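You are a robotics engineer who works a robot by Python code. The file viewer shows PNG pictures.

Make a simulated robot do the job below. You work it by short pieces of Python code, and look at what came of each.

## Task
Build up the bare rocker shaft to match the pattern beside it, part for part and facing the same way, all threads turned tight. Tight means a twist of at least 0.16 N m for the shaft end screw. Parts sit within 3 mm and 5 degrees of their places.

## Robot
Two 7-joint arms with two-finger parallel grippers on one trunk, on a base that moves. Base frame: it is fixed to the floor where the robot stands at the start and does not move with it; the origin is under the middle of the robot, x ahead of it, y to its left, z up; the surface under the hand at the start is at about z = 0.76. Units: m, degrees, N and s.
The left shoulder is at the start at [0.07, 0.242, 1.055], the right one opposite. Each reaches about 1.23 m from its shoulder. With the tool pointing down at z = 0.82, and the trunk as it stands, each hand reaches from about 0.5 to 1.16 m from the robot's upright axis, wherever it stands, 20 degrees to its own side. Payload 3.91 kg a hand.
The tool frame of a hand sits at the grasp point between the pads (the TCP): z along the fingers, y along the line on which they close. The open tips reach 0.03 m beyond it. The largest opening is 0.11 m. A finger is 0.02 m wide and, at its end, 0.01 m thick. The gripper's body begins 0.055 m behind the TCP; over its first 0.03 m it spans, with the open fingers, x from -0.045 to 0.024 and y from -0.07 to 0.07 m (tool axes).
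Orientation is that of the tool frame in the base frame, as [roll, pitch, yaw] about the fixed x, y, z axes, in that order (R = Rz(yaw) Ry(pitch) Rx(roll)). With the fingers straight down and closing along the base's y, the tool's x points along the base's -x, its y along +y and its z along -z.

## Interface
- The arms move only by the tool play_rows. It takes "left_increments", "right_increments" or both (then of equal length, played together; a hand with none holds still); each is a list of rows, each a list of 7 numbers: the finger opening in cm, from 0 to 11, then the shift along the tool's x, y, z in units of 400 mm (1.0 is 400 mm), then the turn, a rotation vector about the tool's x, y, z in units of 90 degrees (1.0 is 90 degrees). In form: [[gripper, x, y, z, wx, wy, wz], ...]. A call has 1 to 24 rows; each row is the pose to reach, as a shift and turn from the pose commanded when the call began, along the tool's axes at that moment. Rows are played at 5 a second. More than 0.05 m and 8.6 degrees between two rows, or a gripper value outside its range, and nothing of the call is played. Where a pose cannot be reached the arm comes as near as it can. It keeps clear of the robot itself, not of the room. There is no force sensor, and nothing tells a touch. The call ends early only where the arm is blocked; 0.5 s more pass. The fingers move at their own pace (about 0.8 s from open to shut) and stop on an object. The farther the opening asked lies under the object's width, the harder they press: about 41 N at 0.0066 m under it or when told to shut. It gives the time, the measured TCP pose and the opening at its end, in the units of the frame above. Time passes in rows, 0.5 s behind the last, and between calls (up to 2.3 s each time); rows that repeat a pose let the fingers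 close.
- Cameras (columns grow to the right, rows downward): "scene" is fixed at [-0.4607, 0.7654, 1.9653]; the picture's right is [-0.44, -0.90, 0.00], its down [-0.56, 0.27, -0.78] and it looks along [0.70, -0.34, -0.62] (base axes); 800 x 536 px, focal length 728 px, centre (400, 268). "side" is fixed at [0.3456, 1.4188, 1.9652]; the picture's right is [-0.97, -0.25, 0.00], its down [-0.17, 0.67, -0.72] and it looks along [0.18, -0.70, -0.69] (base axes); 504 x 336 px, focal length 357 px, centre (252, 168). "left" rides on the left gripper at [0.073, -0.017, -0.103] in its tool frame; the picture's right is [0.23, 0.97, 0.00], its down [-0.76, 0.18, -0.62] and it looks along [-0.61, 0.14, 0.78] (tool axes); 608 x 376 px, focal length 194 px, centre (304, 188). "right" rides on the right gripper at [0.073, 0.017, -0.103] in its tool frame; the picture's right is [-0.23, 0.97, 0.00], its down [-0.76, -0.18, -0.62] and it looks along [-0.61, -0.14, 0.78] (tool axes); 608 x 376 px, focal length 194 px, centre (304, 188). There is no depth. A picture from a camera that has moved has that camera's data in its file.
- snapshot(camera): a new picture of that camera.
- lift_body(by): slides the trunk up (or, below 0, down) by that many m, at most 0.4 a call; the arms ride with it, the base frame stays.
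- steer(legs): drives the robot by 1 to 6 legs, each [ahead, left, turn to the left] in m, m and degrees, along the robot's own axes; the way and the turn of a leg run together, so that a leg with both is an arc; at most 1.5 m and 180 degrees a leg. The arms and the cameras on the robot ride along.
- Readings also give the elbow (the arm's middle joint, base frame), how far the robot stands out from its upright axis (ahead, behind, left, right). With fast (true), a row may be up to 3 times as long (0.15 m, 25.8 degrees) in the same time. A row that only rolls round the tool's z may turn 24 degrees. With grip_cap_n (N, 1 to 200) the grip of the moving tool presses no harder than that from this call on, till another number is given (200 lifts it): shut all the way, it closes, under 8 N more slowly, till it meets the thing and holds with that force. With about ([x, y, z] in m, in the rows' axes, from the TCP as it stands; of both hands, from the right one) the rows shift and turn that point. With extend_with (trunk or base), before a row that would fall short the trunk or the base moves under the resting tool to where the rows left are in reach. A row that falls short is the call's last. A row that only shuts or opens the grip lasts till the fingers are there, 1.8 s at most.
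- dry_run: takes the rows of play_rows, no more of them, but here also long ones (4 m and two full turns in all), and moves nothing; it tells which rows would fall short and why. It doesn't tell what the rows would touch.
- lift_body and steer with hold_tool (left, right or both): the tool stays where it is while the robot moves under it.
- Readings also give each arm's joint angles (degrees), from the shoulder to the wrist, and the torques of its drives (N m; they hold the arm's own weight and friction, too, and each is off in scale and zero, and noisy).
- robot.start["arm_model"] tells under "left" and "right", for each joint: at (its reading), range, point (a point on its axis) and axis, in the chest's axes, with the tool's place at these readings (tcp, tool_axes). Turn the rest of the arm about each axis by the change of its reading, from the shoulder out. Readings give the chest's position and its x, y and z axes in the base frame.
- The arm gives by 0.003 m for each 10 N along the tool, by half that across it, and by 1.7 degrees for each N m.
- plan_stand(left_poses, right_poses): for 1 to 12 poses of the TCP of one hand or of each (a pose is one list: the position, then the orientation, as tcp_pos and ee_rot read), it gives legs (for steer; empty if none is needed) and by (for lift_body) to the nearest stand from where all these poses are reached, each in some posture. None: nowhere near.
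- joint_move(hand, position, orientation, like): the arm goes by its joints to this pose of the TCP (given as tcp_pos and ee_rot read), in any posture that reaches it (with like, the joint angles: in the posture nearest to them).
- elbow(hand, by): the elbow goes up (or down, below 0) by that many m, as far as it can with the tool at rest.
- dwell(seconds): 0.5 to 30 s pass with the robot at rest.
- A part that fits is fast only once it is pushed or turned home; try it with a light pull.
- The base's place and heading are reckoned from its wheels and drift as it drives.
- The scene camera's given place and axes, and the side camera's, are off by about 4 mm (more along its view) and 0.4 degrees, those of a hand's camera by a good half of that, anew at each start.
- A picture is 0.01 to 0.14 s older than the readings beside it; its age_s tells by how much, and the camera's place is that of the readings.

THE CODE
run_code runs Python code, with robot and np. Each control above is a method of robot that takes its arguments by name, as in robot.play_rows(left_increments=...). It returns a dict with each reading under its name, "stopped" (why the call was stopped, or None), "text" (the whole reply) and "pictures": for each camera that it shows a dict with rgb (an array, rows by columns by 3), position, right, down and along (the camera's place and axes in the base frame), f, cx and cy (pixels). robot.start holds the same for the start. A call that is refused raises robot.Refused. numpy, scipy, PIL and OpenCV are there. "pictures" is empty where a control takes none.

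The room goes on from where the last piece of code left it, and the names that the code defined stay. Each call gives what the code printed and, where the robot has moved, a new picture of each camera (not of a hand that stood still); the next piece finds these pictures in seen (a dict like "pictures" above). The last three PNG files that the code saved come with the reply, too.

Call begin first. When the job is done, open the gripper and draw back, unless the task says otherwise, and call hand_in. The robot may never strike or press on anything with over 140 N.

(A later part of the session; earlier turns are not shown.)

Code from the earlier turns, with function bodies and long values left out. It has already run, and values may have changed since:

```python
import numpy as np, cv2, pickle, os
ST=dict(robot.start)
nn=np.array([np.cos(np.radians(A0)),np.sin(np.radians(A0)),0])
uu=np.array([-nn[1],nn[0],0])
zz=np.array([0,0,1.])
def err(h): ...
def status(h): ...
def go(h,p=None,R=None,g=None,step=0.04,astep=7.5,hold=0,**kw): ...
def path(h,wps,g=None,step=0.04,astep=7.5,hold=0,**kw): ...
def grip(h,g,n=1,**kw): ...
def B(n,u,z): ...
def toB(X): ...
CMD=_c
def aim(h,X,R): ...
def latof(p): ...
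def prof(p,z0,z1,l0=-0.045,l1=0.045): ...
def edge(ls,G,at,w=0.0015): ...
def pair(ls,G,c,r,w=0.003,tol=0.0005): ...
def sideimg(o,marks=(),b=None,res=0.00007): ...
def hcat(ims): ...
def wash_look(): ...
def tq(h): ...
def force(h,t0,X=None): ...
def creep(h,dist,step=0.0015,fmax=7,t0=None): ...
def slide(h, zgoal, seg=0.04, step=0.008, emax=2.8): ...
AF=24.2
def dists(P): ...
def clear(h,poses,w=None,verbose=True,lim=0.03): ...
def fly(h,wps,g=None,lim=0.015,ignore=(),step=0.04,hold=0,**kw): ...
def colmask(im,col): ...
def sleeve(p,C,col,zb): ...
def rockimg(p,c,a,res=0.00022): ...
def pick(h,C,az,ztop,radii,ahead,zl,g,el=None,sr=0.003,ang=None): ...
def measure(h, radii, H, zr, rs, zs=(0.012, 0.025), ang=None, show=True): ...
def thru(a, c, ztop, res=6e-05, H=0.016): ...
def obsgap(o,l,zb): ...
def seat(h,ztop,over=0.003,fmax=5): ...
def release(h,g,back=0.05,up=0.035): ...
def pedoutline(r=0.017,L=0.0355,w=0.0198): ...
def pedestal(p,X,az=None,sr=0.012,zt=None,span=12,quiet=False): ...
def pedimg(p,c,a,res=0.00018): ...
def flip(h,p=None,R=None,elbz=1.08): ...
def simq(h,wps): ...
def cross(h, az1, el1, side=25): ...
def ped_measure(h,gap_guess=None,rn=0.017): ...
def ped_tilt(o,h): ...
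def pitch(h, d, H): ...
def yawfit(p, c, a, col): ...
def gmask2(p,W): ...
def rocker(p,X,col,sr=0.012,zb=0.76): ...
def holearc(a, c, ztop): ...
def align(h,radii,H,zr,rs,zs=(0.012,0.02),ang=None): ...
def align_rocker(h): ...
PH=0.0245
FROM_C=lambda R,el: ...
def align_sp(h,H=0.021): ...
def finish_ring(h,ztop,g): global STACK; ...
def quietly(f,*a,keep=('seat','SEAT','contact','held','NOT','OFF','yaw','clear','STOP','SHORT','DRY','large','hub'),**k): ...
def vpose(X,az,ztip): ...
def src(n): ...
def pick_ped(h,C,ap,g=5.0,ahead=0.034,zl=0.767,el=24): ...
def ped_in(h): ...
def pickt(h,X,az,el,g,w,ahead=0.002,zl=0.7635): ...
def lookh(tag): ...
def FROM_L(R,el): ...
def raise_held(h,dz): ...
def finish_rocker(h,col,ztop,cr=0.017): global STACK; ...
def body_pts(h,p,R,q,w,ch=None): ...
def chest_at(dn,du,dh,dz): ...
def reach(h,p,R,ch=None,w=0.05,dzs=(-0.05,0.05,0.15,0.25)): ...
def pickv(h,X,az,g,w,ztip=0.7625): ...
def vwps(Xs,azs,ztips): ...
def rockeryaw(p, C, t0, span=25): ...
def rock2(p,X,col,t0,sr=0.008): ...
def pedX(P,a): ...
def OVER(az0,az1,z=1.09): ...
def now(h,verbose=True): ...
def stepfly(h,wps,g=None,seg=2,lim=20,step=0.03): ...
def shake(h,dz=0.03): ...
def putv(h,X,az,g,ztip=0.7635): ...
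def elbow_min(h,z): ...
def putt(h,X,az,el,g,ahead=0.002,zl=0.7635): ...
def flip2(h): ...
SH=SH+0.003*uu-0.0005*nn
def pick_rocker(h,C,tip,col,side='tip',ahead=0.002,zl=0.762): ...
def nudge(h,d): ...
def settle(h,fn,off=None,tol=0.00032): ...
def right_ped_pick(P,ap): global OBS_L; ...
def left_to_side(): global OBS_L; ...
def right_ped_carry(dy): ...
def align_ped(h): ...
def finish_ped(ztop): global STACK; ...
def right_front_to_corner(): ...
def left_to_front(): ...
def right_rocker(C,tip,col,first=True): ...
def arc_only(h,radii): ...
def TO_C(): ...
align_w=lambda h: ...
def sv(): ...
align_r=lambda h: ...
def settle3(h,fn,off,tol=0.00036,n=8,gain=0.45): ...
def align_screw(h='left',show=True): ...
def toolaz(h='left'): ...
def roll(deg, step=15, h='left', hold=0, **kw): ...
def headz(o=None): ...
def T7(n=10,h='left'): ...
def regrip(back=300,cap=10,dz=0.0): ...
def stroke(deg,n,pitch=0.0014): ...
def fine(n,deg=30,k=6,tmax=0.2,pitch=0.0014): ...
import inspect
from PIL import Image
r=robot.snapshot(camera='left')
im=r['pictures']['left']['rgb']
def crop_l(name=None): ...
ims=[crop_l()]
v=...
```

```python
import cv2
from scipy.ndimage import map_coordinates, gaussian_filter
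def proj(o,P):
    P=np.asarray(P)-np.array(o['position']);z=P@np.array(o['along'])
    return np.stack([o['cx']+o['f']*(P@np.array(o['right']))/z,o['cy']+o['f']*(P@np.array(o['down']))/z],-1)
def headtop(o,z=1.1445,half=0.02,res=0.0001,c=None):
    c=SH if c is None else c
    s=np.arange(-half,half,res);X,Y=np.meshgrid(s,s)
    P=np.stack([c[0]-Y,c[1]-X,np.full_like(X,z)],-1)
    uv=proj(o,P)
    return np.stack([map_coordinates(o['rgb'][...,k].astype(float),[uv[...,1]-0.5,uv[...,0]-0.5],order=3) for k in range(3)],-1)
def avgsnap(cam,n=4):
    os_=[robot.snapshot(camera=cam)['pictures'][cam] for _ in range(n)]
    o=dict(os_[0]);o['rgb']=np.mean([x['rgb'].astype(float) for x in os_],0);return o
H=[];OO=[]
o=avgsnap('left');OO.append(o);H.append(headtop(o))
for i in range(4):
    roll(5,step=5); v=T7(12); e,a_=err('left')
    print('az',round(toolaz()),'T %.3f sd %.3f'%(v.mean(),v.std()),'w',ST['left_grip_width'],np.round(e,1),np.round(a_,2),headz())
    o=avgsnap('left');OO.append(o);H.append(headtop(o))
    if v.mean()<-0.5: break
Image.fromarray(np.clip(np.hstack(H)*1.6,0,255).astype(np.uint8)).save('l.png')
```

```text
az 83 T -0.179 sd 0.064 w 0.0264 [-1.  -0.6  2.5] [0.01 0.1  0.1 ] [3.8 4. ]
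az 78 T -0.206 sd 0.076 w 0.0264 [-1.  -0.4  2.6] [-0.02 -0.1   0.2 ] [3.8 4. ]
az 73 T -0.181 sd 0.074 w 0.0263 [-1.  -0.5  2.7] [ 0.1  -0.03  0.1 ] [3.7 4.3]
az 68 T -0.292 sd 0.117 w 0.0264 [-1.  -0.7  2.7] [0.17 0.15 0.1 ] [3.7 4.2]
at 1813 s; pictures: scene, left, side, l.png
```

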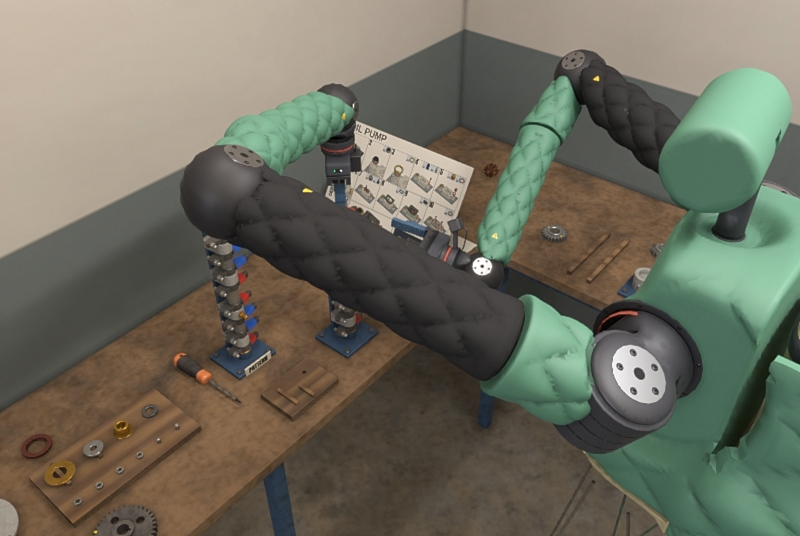

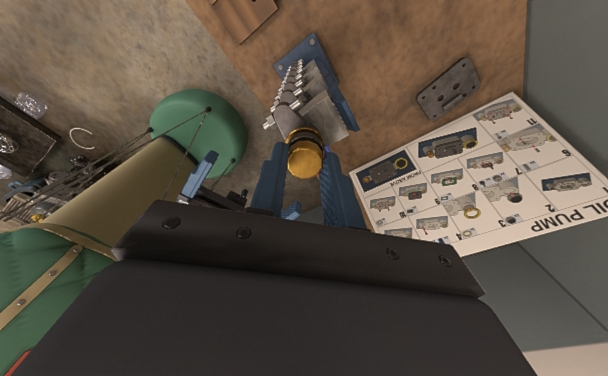

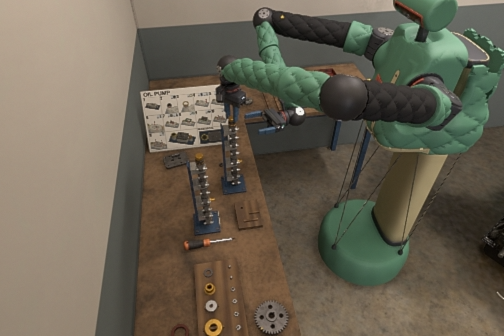

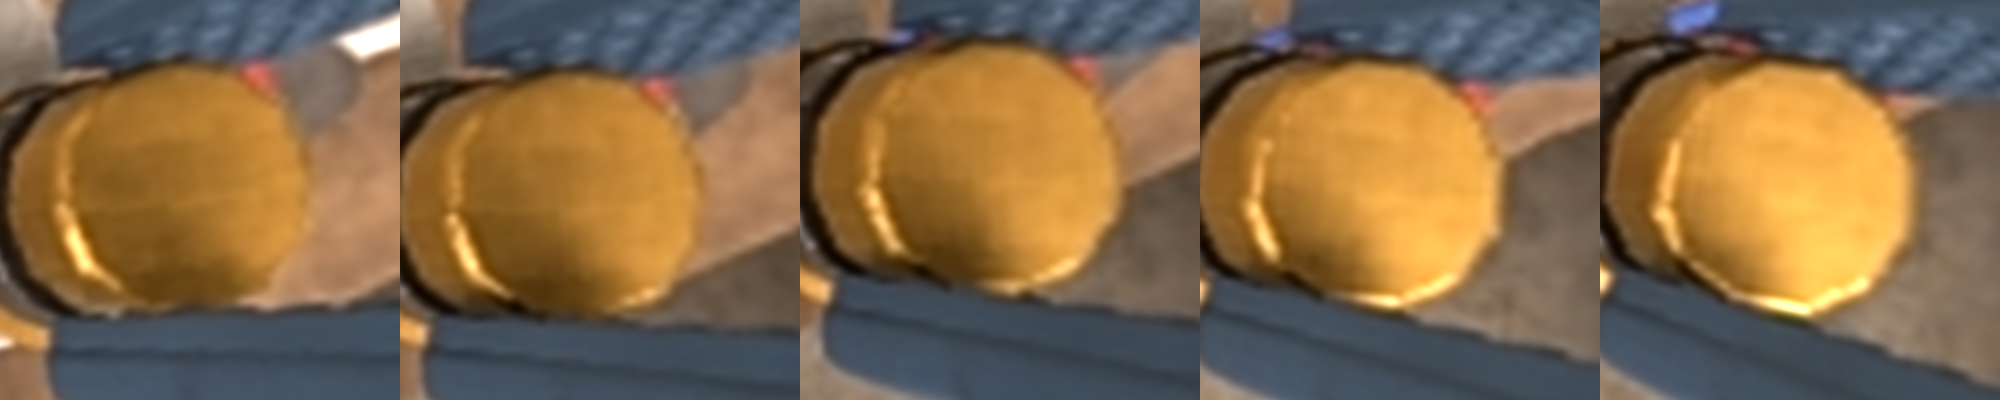

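```python
regrip(back=10,cap=40,dz=0.0005)
v=T7(24); print('base %.3f sd %.3f'%(v.mean(),v.std()), err('left'))
H=[];OO=[]
o=avgsnap('left');OO.append(o);H.append(headtop(o))
for i in range(4):
    roll(4,step=4); v=T7(12); e,a_=err('left')
    print('az',round(toolaz()),'T %.3f sd %.3f'%(v.mean(),v.std()),'w',ST['left_grip_width'],np.round(e,1),np.round(a_,2),headz())
    o=avgsnap('left');OO.append(o);H.append(headtop(o))
    if v.mean()<-0.5: break
Image.fromarray(np.clip(np.hstack(H)*1.3,0,255).astype(np.uint8)).save('l.png')
```

```text
regrip w 0.0262 j7 118.5 elb 1.48 gap [3.8 4.2]
base -0.042 sd 0.094 (array([ 0.5986, -0.2507,  0.1667]), array([ 0.0765, -0.1189, -0.1001]))
az 74 T -0.333 sd 0.101 w 0.026 [ 0.6 -0.4  0.4] [ 0.17 -0.15  0.7 ] [3.8 4.1]
az 70 T -0.416 sd 0.154 w 0.026 [ 0.6 -0.8  0.5] [0.16 0.15 0.8 ] [3.7 4.1]
az 66 T -0.497 sd 0.077 w 0.0259 [-0.6 -1.4  0.8] [0.13 0.05 0.5 ] [3.8 4. ]
az 62 T -0.322 sd 0.122 w 0.0259 [-0.6 -1.1  0.9] [ 0.4 -0.1  0.3] [3.7 4.1]
at 1856 s; pictures: scene, left, side, l.png
```

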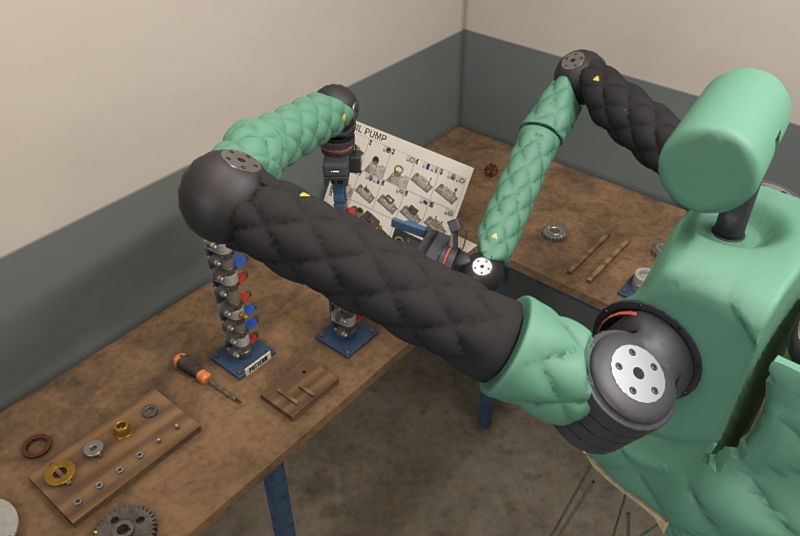

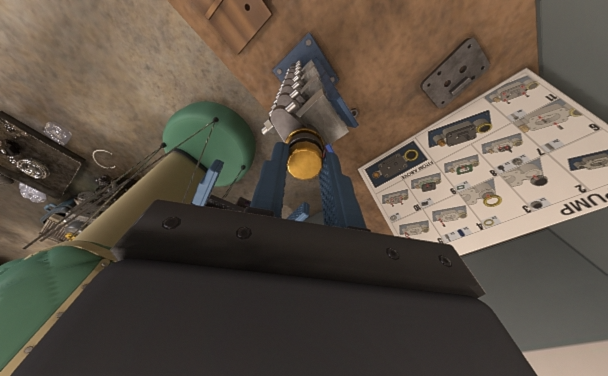

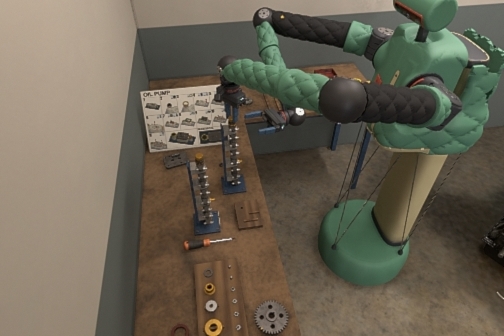

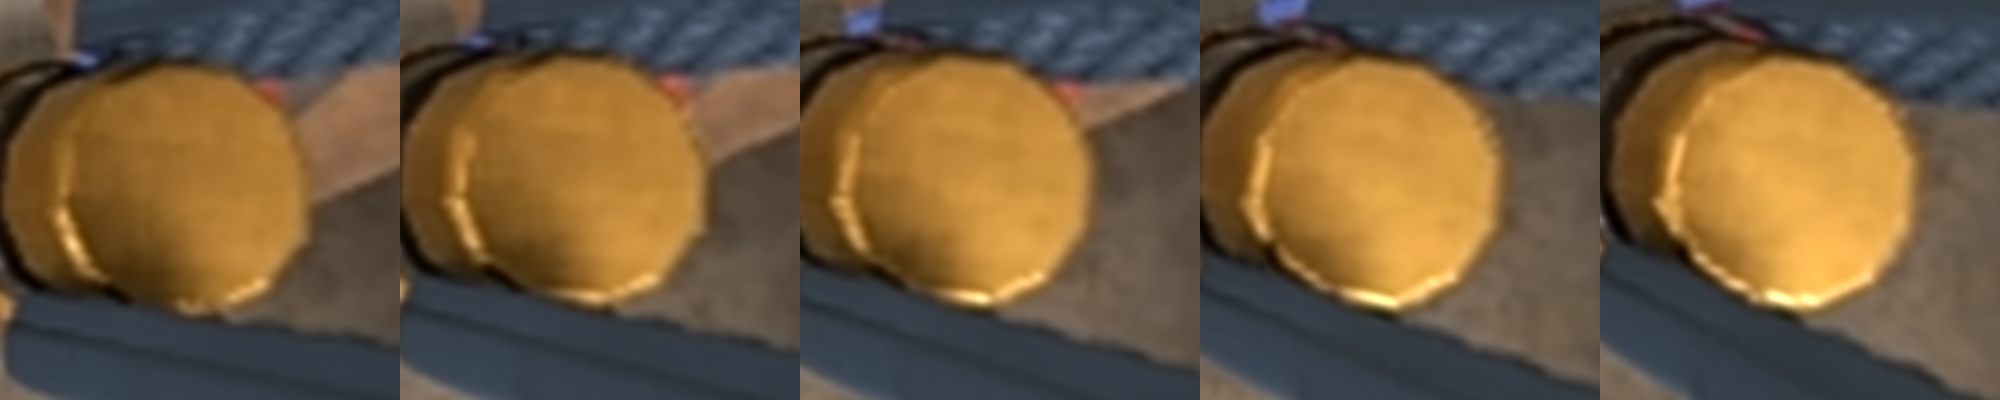

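```python
grip('left',4.5,3)
print(ST['left_grip_width'])
v=T7(12); print('free %.3f'%v.mean())
go('left',CMD['left'][0]+0.06*zz,quiet=True)
status('left'); status('right'); print(headz())
o=avgsnap('right')
Image.fromarray(np.clip(o['rgb'][40:260,180:400],0,255).astype(np.uint8)).resize((1100,1100),Image.LANCZOS).save('r.png')
```

```text
left pos [0.7028 0.3344 1.1599] err mm [-0.4 -1.2  0.6] deg [ 0.4 -0.1 -0.2] w 0.045 q [ 118.   28. -116.  100.  -68.   75.  103.] elb [0.3  0.63 1.47]
0.045
free -0.049
left pos [0.7029 0.3336 1.2215] err mm [-0.3 -2.   2.2] deg [ 0.4 -0.1 -0.1] w 0.045 q [ 121.   28. -114.   98.  -64.   79.  102.] elb [0.29 0.62 1.5 ]
right pos [0.616  0.2556 1.0721] err mm [-0.1 -3.2 -0.4] deg [ 0.1 -0.2 -0.3] w 0.11 q [  98.   30. -126.  131.  -28.  -89.  -61.] elb [ 0.69 -0.25  1.3 ]
[3.7 3.7]
at 1864 s; pictures: scene, left, side, r.png
```

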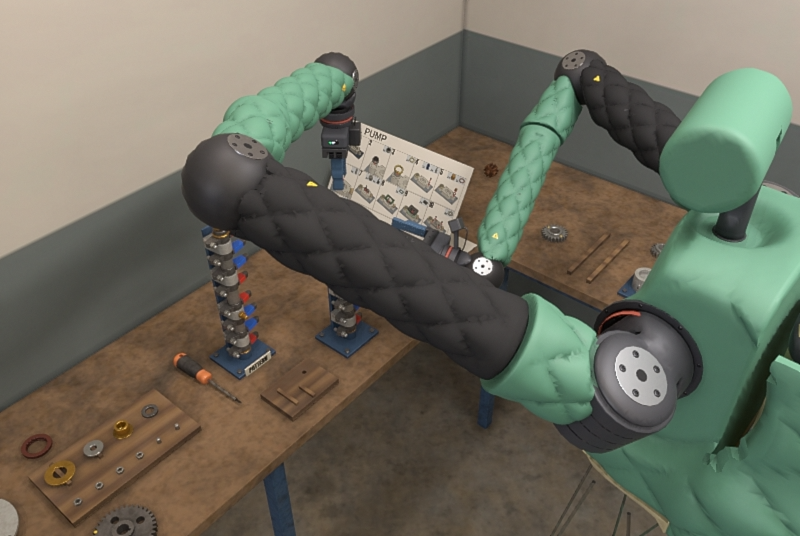

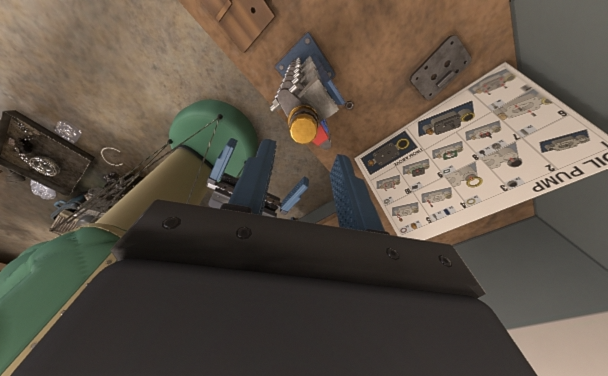

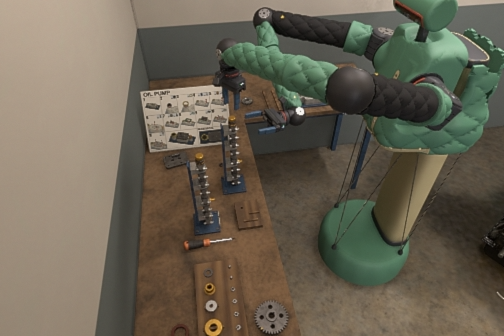

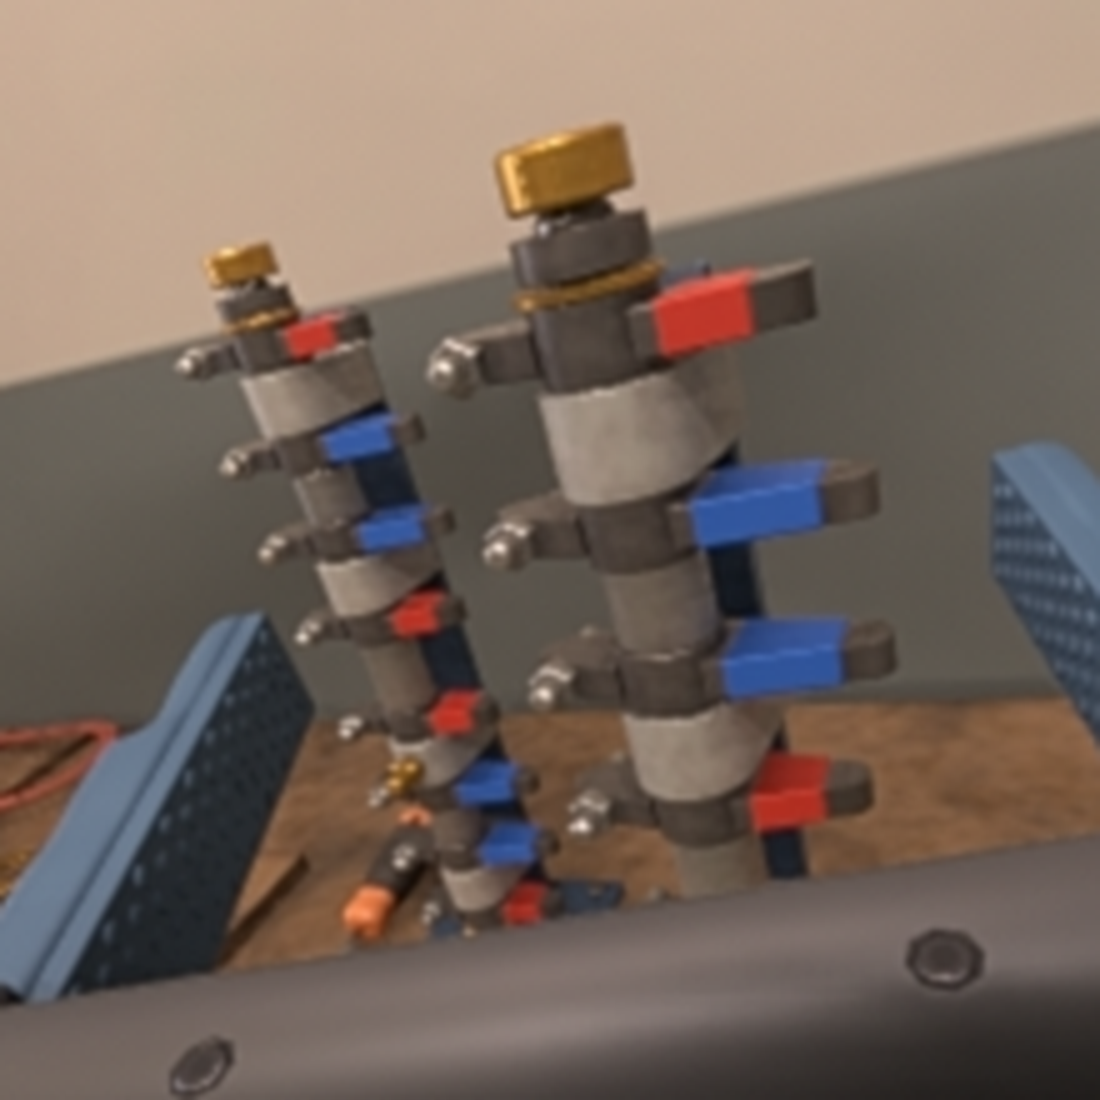

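```python
PAT=B(0.138,0.199,0)
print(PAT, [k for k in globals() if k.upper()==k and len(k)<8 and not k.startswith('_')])
def plane(o,C,b,res):
    cam=np.array(o['position']);d=C[:2]-cam[:2];d/=np.linalg.norm(d)
    ex=np.array([d[1],-d[0],0])
    l=np.arange(b[0],b[1],res);z=np.arange(b[3],b[2],-res)
    L,Z=np.meshgrid(l,z)
    P=np.array([C[0],C[1],0])+L[...,None]*ex+Z[...,None]*np.array([0,0,1.])
    uv=proj(o,P)
    im=np.stack([map_coordinates(o['rgb'][...,k].astype(float),[uv[...,1]-0.5,uv[...,0]-0.5],order=3) for k in range(3)],-1)
    im=np.ascontiguousarray(np.clip(im*1.3,0,255).astype(np.uint8))
    for zz_ in np.arange(np.ceil(b[2]*100)/100,b[3],0.01):
        y=int(round((b[3]-zz_)/res));cv2.line(im,(0,y),(14,y),(255,255,0),1);cv2.putText(im,'%.2f'%zz_,(16,y+4),0,0.35,(255,255,0),1)
    return im
a=plane(o,SH,(-0.05,0.06,1.04,1.16),0.00015);b_=plane(o,PAT,(-0.05,0.06,1.04,1.16),0.00015)
Image.fromarray(np.hstack([b_,a])).save('cmp.png')
```

```text
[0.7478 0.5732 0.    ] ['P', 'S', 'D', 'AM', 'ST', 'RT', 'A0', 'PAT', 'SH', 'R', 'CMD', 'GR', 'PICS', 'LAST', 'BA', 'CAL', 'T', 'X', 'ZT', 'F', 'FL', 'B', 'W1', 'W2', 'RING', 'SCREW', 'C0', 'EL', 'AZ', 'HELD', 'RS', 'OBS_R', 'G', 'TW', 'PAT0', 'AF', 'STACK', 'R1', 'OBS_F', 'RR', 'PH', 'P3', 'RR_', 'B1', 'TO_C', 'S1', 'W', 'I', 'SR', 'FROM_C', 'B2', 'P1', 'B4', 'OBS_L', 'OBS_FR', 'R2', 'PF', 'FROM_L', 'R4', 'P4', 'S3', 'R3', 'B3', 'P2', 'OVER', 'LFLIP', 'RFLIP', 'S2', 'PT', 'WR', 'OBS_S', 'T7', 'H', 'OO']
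at 1864 s; pictures: cmp.png
```

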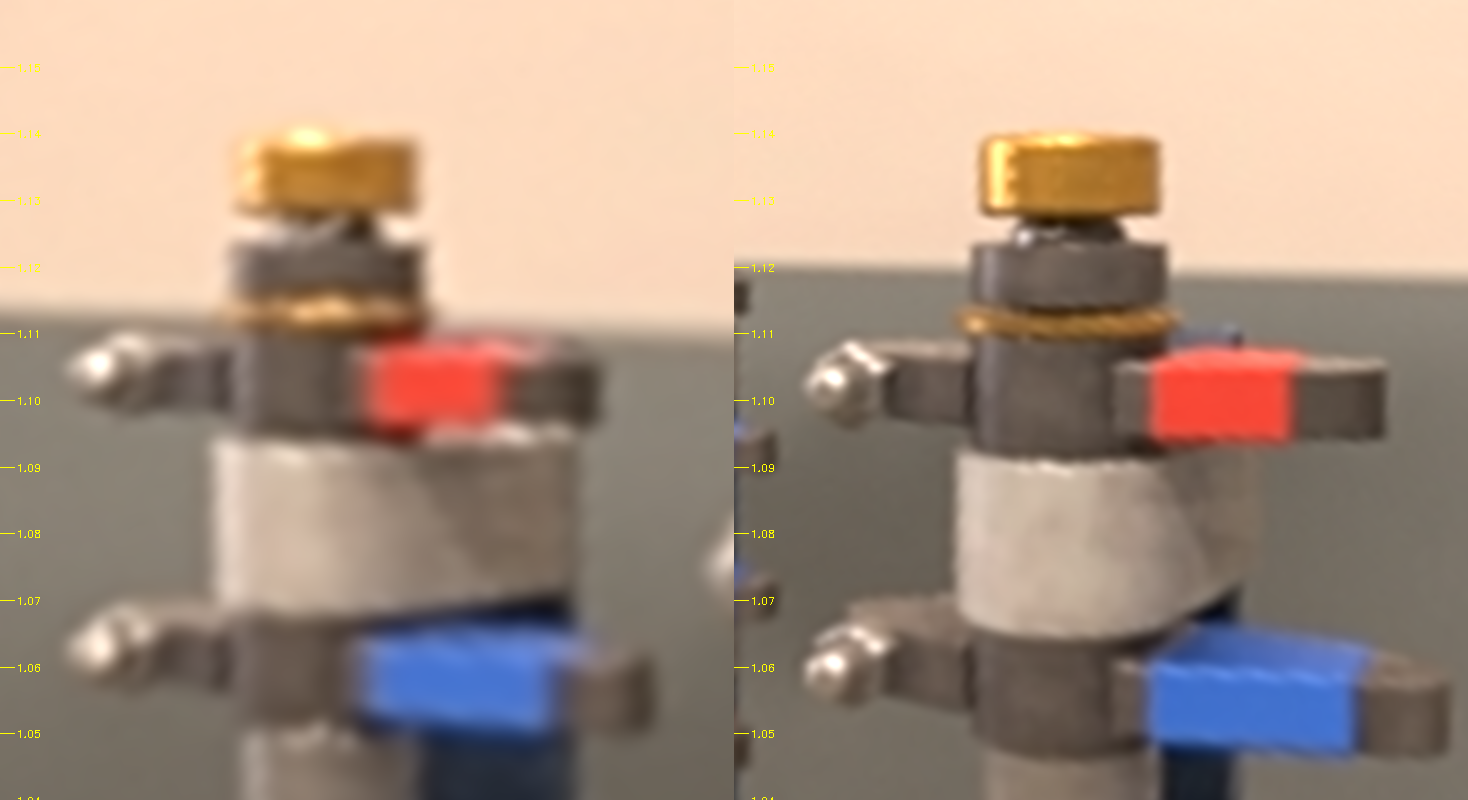

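```python
for k in ['OBS_R','OBS_F','OBS_FR','OBS_L','OBS_S']:
    v=globals()[k]
    try: print(k,np.round(toB(v[0]),3),np.round(v[1],2).tolist())
    except Exception as e: print(k,v)
print('PH',PH)
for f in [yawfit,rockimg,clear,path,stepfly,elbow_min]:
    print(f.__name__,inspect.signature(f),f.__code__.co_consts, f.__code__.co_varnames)
```

```text
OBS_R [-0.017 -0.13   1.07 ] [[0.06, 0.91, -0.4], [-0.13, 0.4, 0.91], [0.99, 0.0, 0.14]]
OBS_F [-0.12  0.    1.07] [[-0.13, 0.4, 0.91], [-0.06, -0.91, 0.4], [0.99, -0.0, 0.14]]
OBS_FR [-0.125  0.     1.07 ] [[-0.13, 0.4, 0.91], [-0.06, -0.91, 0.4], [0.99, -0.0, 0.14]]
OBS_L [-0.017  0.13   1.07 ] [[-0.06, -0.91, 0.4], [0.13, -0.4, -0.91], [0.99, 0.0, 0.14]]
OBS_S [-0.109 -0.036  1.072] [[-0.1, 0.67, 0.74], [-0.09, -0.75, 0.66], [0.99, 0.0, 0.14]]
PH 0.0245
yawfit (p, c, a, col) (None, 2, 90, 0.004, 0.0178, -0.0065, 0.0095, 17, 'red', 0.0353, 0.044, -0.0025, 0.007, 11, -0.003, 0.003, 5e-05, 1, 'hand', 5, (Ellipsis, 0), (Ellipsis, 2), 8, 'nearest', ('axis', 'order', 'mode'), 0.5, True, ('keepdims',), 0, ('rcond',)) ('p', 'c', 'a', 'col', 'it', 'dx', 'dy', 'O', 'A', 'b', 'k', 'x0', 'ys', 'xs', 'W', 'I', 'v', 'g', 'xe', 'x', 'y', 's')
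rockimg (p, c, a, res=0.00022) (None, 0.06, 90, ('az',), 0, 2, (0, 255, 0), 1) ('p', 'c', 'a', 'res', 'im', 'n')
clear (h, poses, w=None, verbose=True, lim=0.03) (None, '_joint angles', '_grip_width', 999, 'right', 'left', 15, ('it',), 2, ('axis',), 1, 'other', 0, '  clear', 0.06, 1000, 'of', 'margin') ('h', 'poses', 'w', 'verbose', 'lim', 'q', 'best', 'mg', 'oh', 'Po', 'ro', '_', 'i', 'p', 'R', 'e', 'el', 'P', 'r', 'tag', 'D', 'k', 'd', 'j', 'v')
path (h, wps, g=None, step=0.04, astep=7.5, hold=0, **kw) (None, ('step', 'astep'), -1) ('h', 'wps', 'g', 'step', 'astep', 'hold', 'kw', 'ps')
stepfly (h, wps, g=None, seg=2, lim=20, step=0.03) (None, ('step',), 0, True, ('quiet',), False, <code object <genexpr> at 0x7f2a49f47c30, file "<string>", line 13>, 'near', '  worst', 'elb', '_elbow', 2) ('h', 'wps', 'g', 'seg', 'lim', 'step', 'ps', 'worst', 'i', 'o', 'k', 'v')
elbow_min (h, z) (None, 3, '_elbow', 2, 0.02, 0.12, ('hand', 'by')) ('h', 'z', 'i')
at 1864 s; pictures: none, as the robot has not moved
```

```python
p,Rr=CMD['right']
fly('right',[(p-0.09*nn,Rr)],quiet=True)
status('right')
grip('left',11,3)
go('left',CMD['left'][0]+0.01*zz,quiet=True)
roll(toolaz()-(AF-90),step=15)
p,Rl=CMD['left']
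fly('left',[(p-0.07*uu,Rl)],quiet=True)
status('left')
oL=avgsnap('left',5)
Image.fromarray(np.clip(oL['rgb'][20:220,200:400]*1.2,0,255).astype(np.uint8)).resize((1000,1000),Image.LANCZOS).save('l.png')
```

```text
clear {} of 3 margin 5
right pos [0.5344 0.2231 1.0726] err mm [0.7 0.6 0.1] deg [ 0.1 -0.2 -0.3] w 0.11 q [  89.   31. -122.  140.  -33.  -96.  -72.] elb [ 0.69 -0.26  1.23]
left pos [0.703  0.3337 1.2198] err mm [-0.2 -1.9  0.5] deg [ 0.2 -0.3 -0.3] w 0.1098 q [ 121.   28. -114.   98.  -65.   78.  102.] elb [0.29 0.62 1.5 ]
  clear {} of 2 margin 27
left pos [0.7298 0.2701 1.2292] err mm [-1.6 -1.4 -0.1] deg [ 0.2 -0.2 -0.1] w 0.1098 q [ 111.   24. -100.   95.  -72.   88.  -19.] elb [0.35 0.6  1.44]
at 1871 s; pictures: scene, right, left, side, l.png
```

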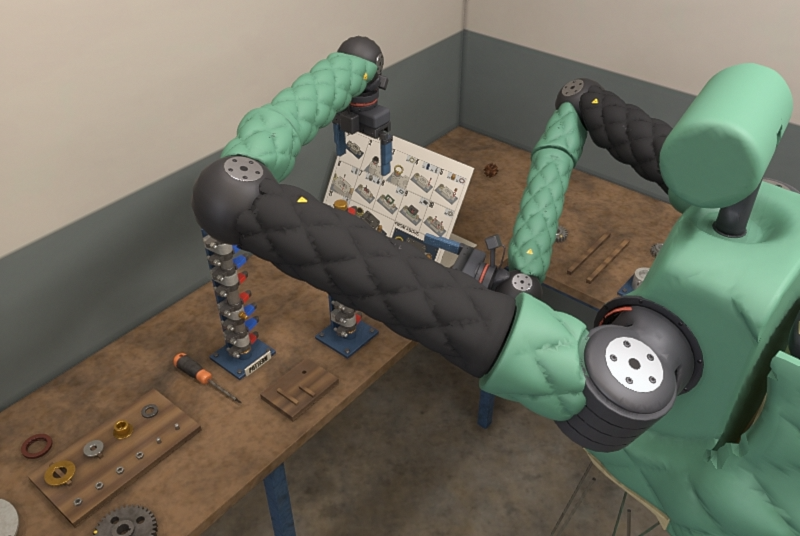

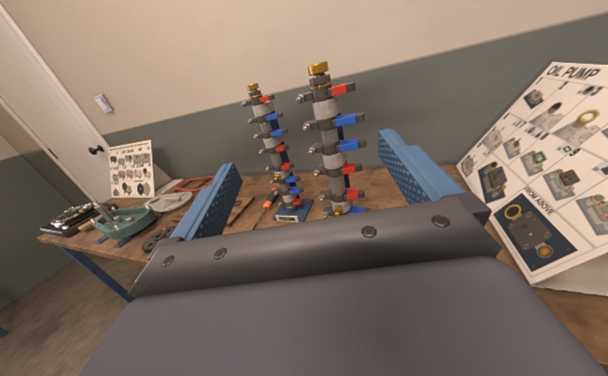

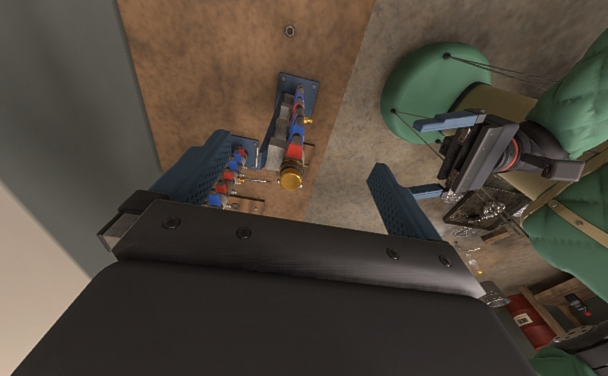

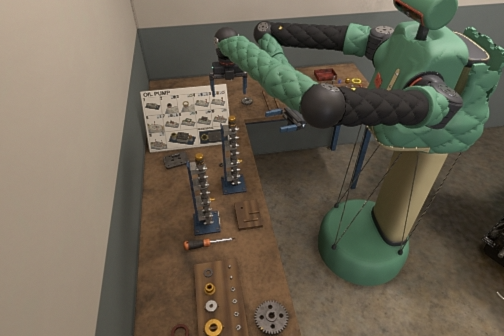

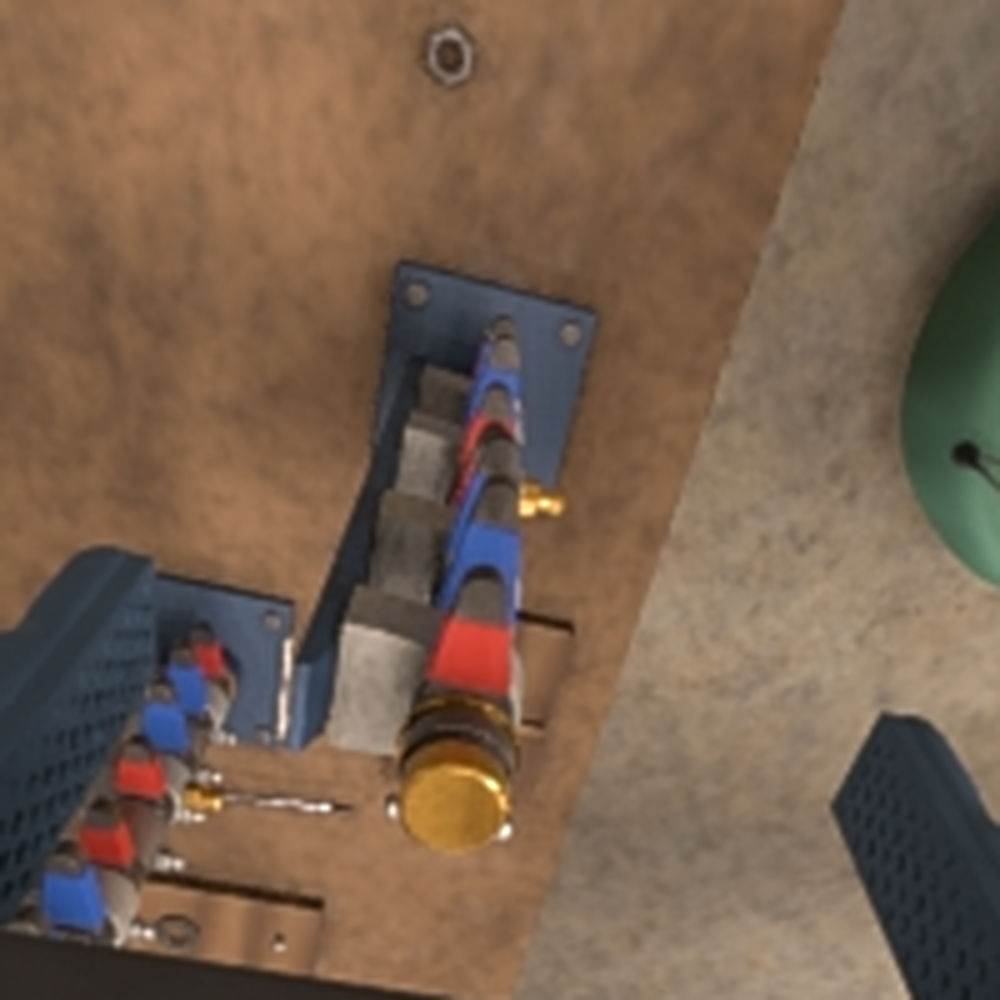

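```python
p,Rl=CMD['left']; pB=p.copy()
d=np.r_[PAT[:2]-SH[:2],0]
fly('left',[(p+d,Rl)],quiet=True); go('left',CMD['left'][0],quiet=True,hold=3)
status('left')
oP=avgsnap('left',5)
def vplane(o,C,u0,b,res):
    # plane u=u0 (through the rocker tips), columns along -n
    l=np.arange(b[0],b[1],res);z=np.arange(b[3],b[2],-res)
    L,Z=np.meshgrid(l,z)
    P=np.array([C[0],C[1],0])+u0*uu-L[...,None]*nn+Z[...,None]*np.array([0,0,1.])
    uv=proj(o,P)
    im=np.stack([map_coordinates(o['rgb'][...,k].astype(float),[uv[...,1]-0.5,uv[...,0]-0.5],order=3) for k in range(3)],-1)
    return np.ascontiguousarray(np.clip(im*1.4,0,255).astype(np.uint8))
A=np.clip(oP['rgb'][60:205,250:345]*1.3,0,255).astype(np.uint8);B_=np.clip(oL['rgb'][60:205,250:345]*1.3,0,255).astype(np.uint8)
Image.fromarray(np.hstack([A,B_])).resize((190*7,145*7),Image.LANCZOS).save('cmp.png')
```

```text
clear {} of 7 margin 24
left pos [0.7776 0.5074 1.2301] err mm [ 0.2 -1.9  0.8] deg [ 0.1 -0.3 -0.1] w 0.1098 q [ 109.   34. -102.   80.  -75.   91.  -42.] elb [0.29 0.67 1.41]
at 1874 s; pictures: scene, left, side, cmp.png
```

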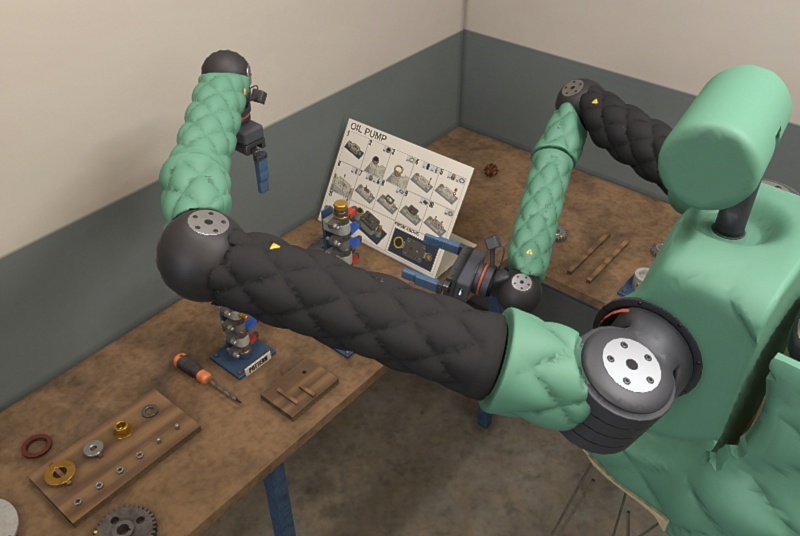

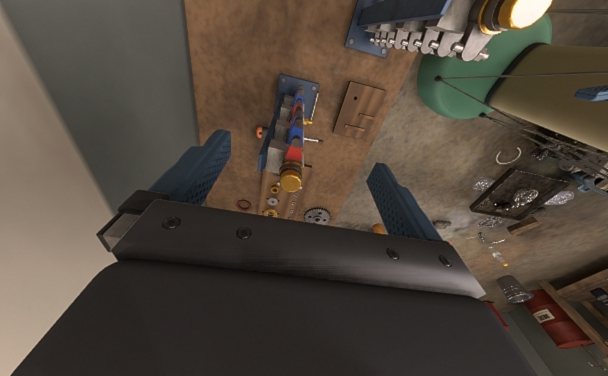

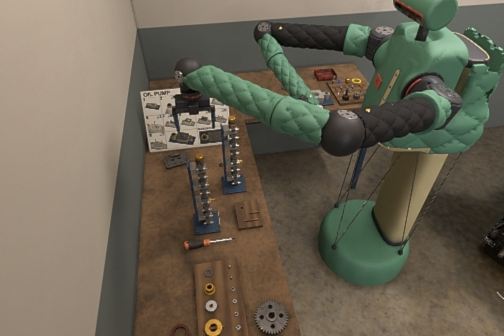

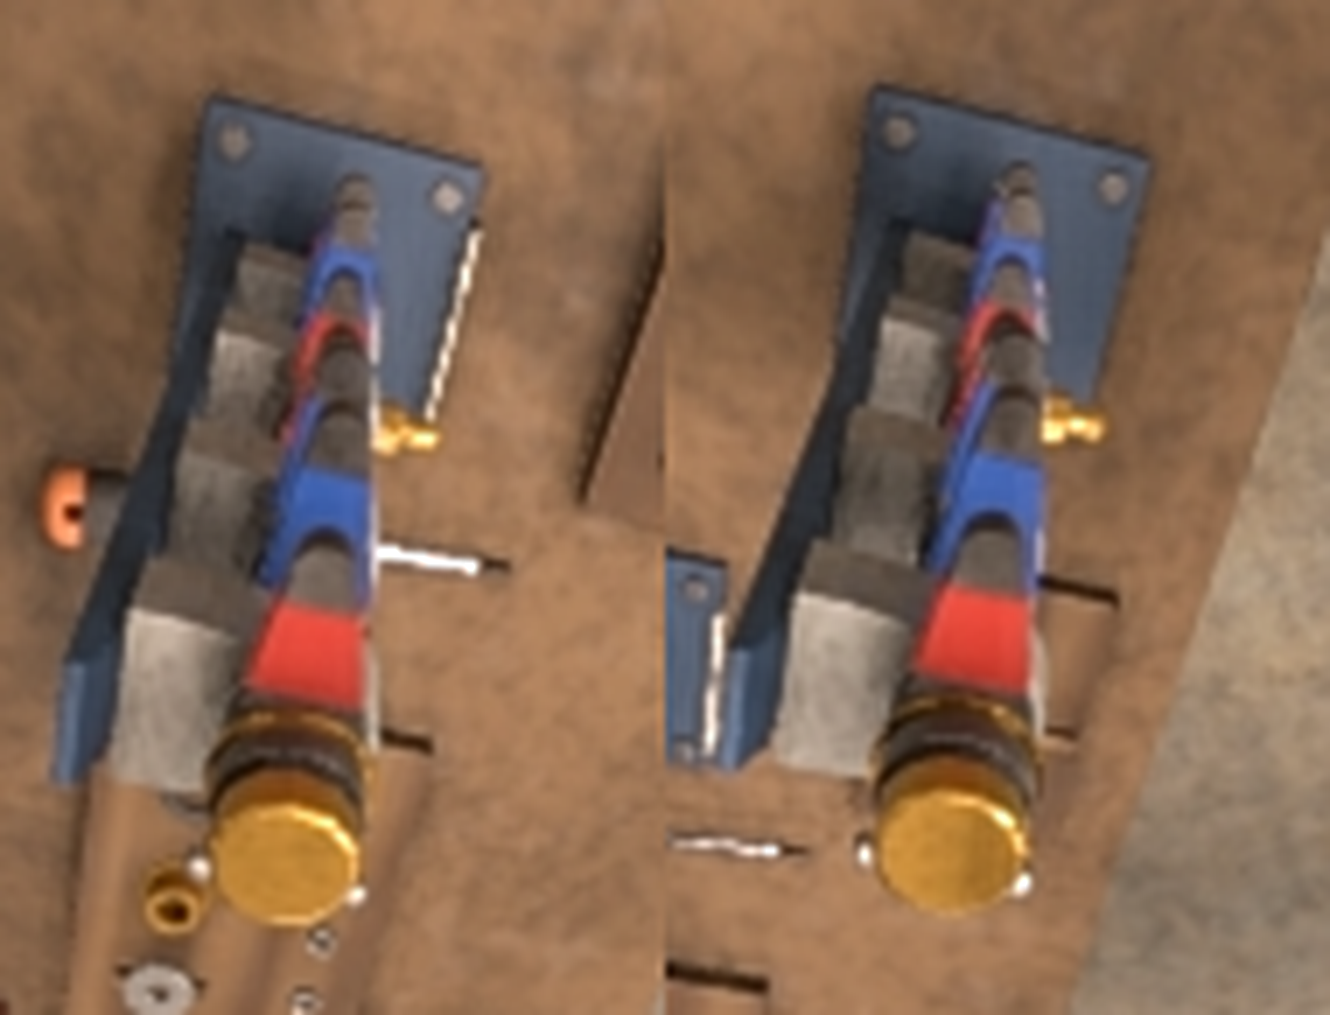

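```python
p,Rl=CMD['left']
fly('left',[(B(-0.02,0.30,1.26),Rl),(B(-0.2,0.40,1.26),Rl)],quiet=True)
status('left');status('right')
s1=avgsnap('scene',3);s2=avgsnap('side',3)
s0=robot.start['pictures']
a=np.hstack([s0['scene']['rgb'],np.clip(s1['rgb'],0,255).astype(np.uint8)])
Image.fromarray(a).save('cmp.png')
a=np.hstack([s0['side']['rgb'][40:336,110:330],np.clip(s2['rgb'],0,255).astype(np.uint8)[40:336,110:330]])
Image.fromarray(a).resize((a.shape[1]*3,a.shape[0]*3),Image.LANCZOS).save('cmp2.png')
Image.fromarray(np.clip(s1['rgb'][180:400,180:400]*1.2,0,255).astype(np.uint8)).resize((1100,1100),Image.LANCZOS).save('z.png')
```

```text
clear {} of 12 margin 12
left pos [0.3572 0.6196 1.2627] err mm [-0.2 -1.2  2.7] deg [ 0.1 -0.3 -0.1] w 0.1098 q [120.  79. -99. 124. -74. 103. -41.] elb [-0.1   0.78  1.33]
right pos [0.5334 0.223  1.0741] err mm [-0.3  0.5  1.6] deg [-0.  -0.2 -0.2] w 0.11 q [  89.   32. -122.  140.  -34.  -96.  -71.] elb [ 0.69 -0.26  1.23]
at 1878 s; pictures: scene, left, side, cmp.png, cmp2.png, z.png
```

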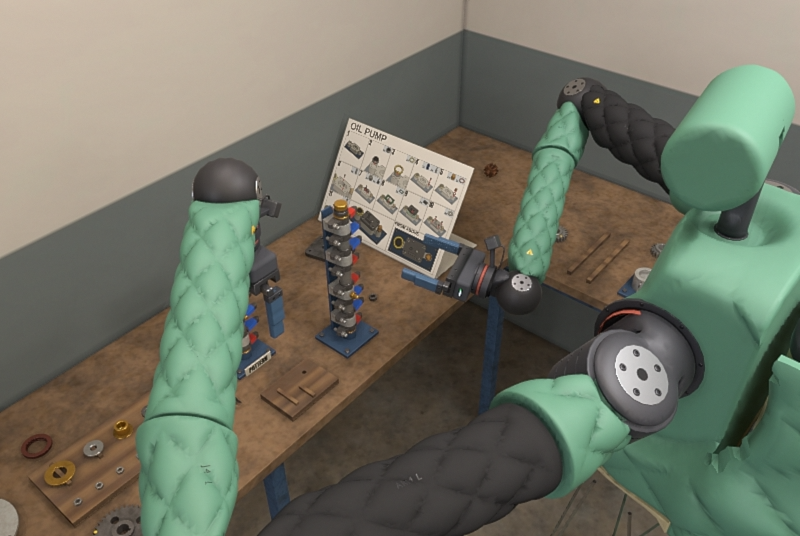

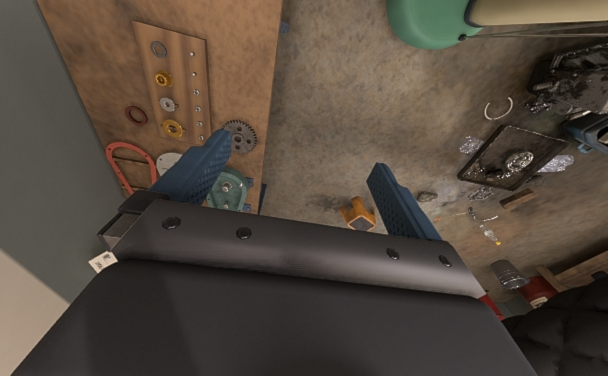

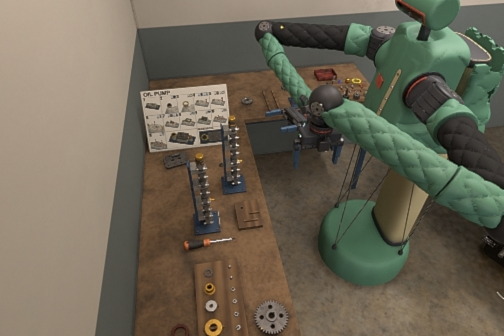

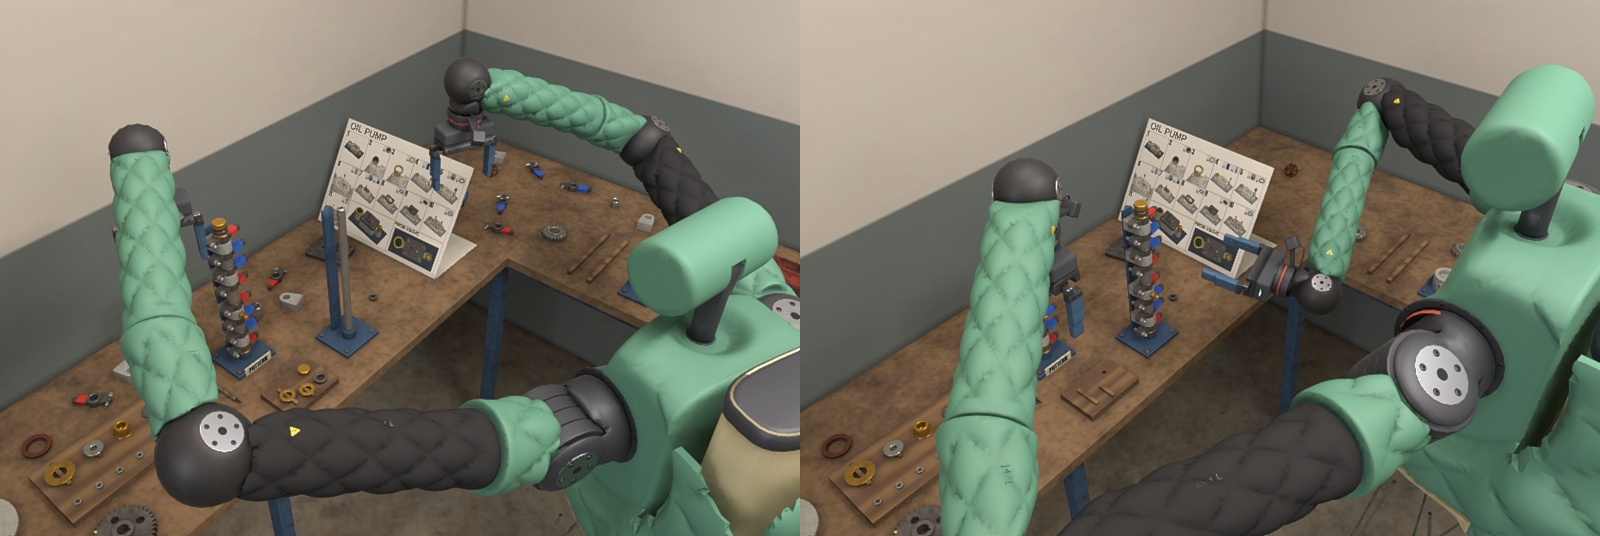

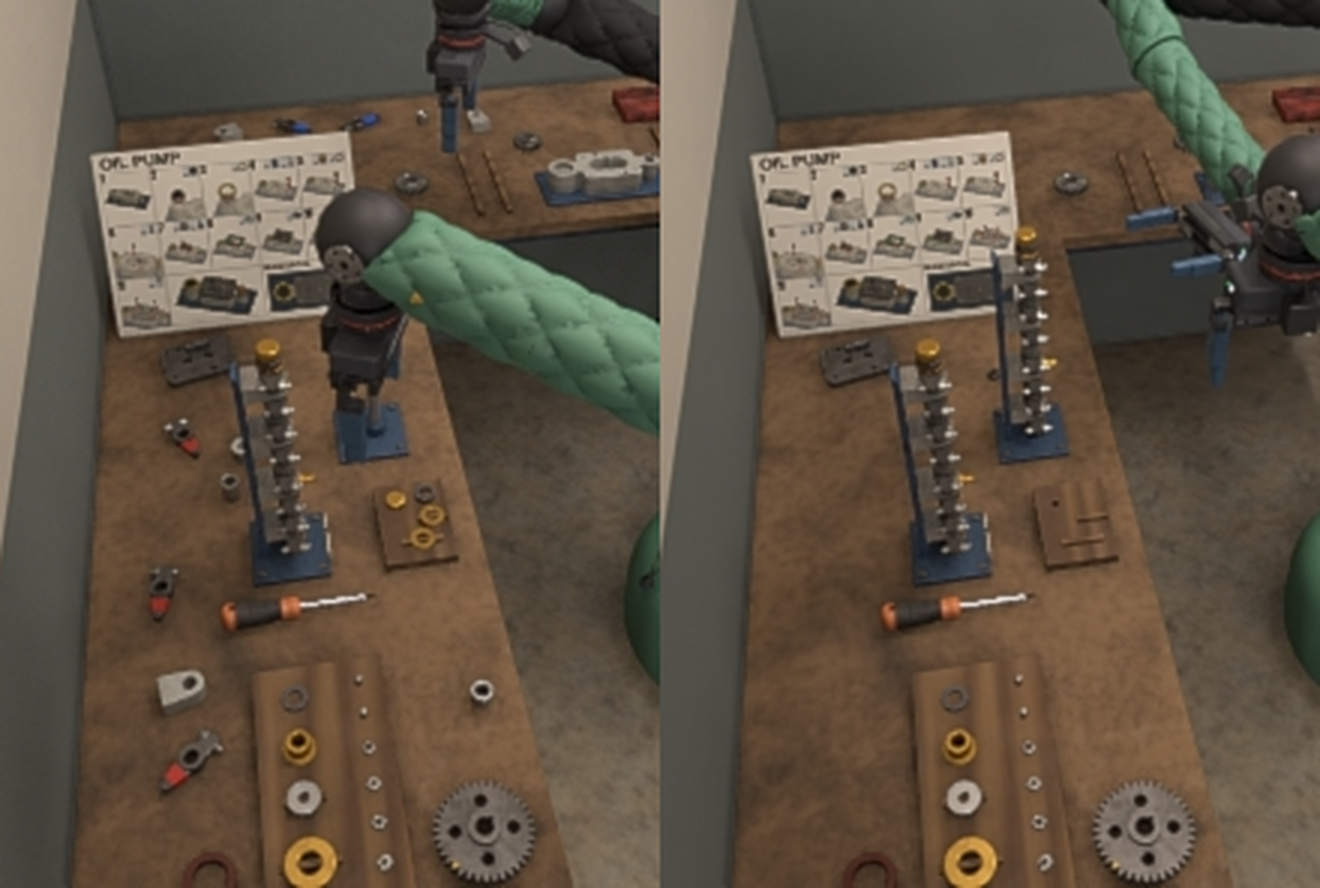

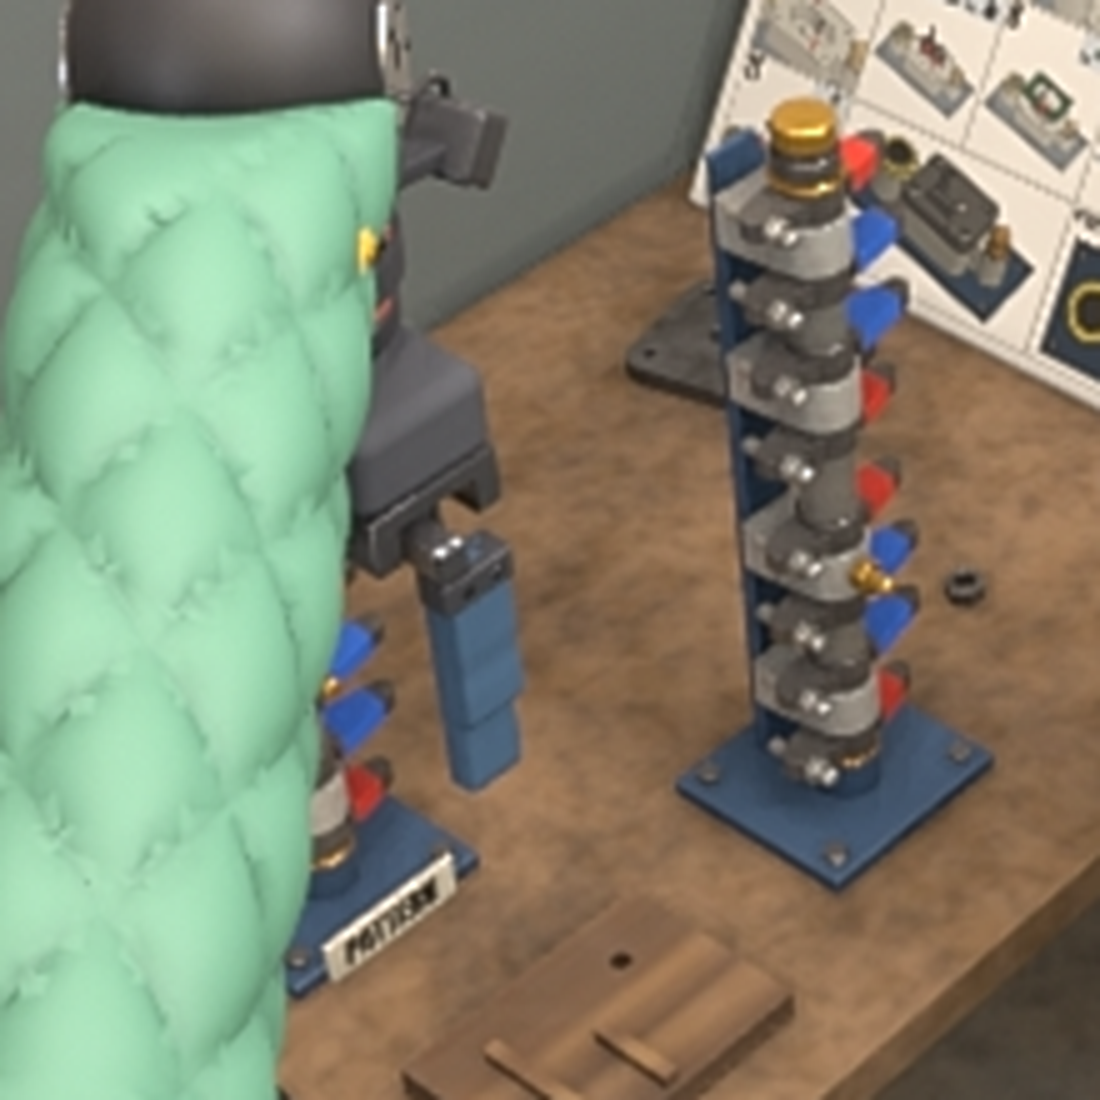

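Request:
hand_in()

```text
Handed in.
```

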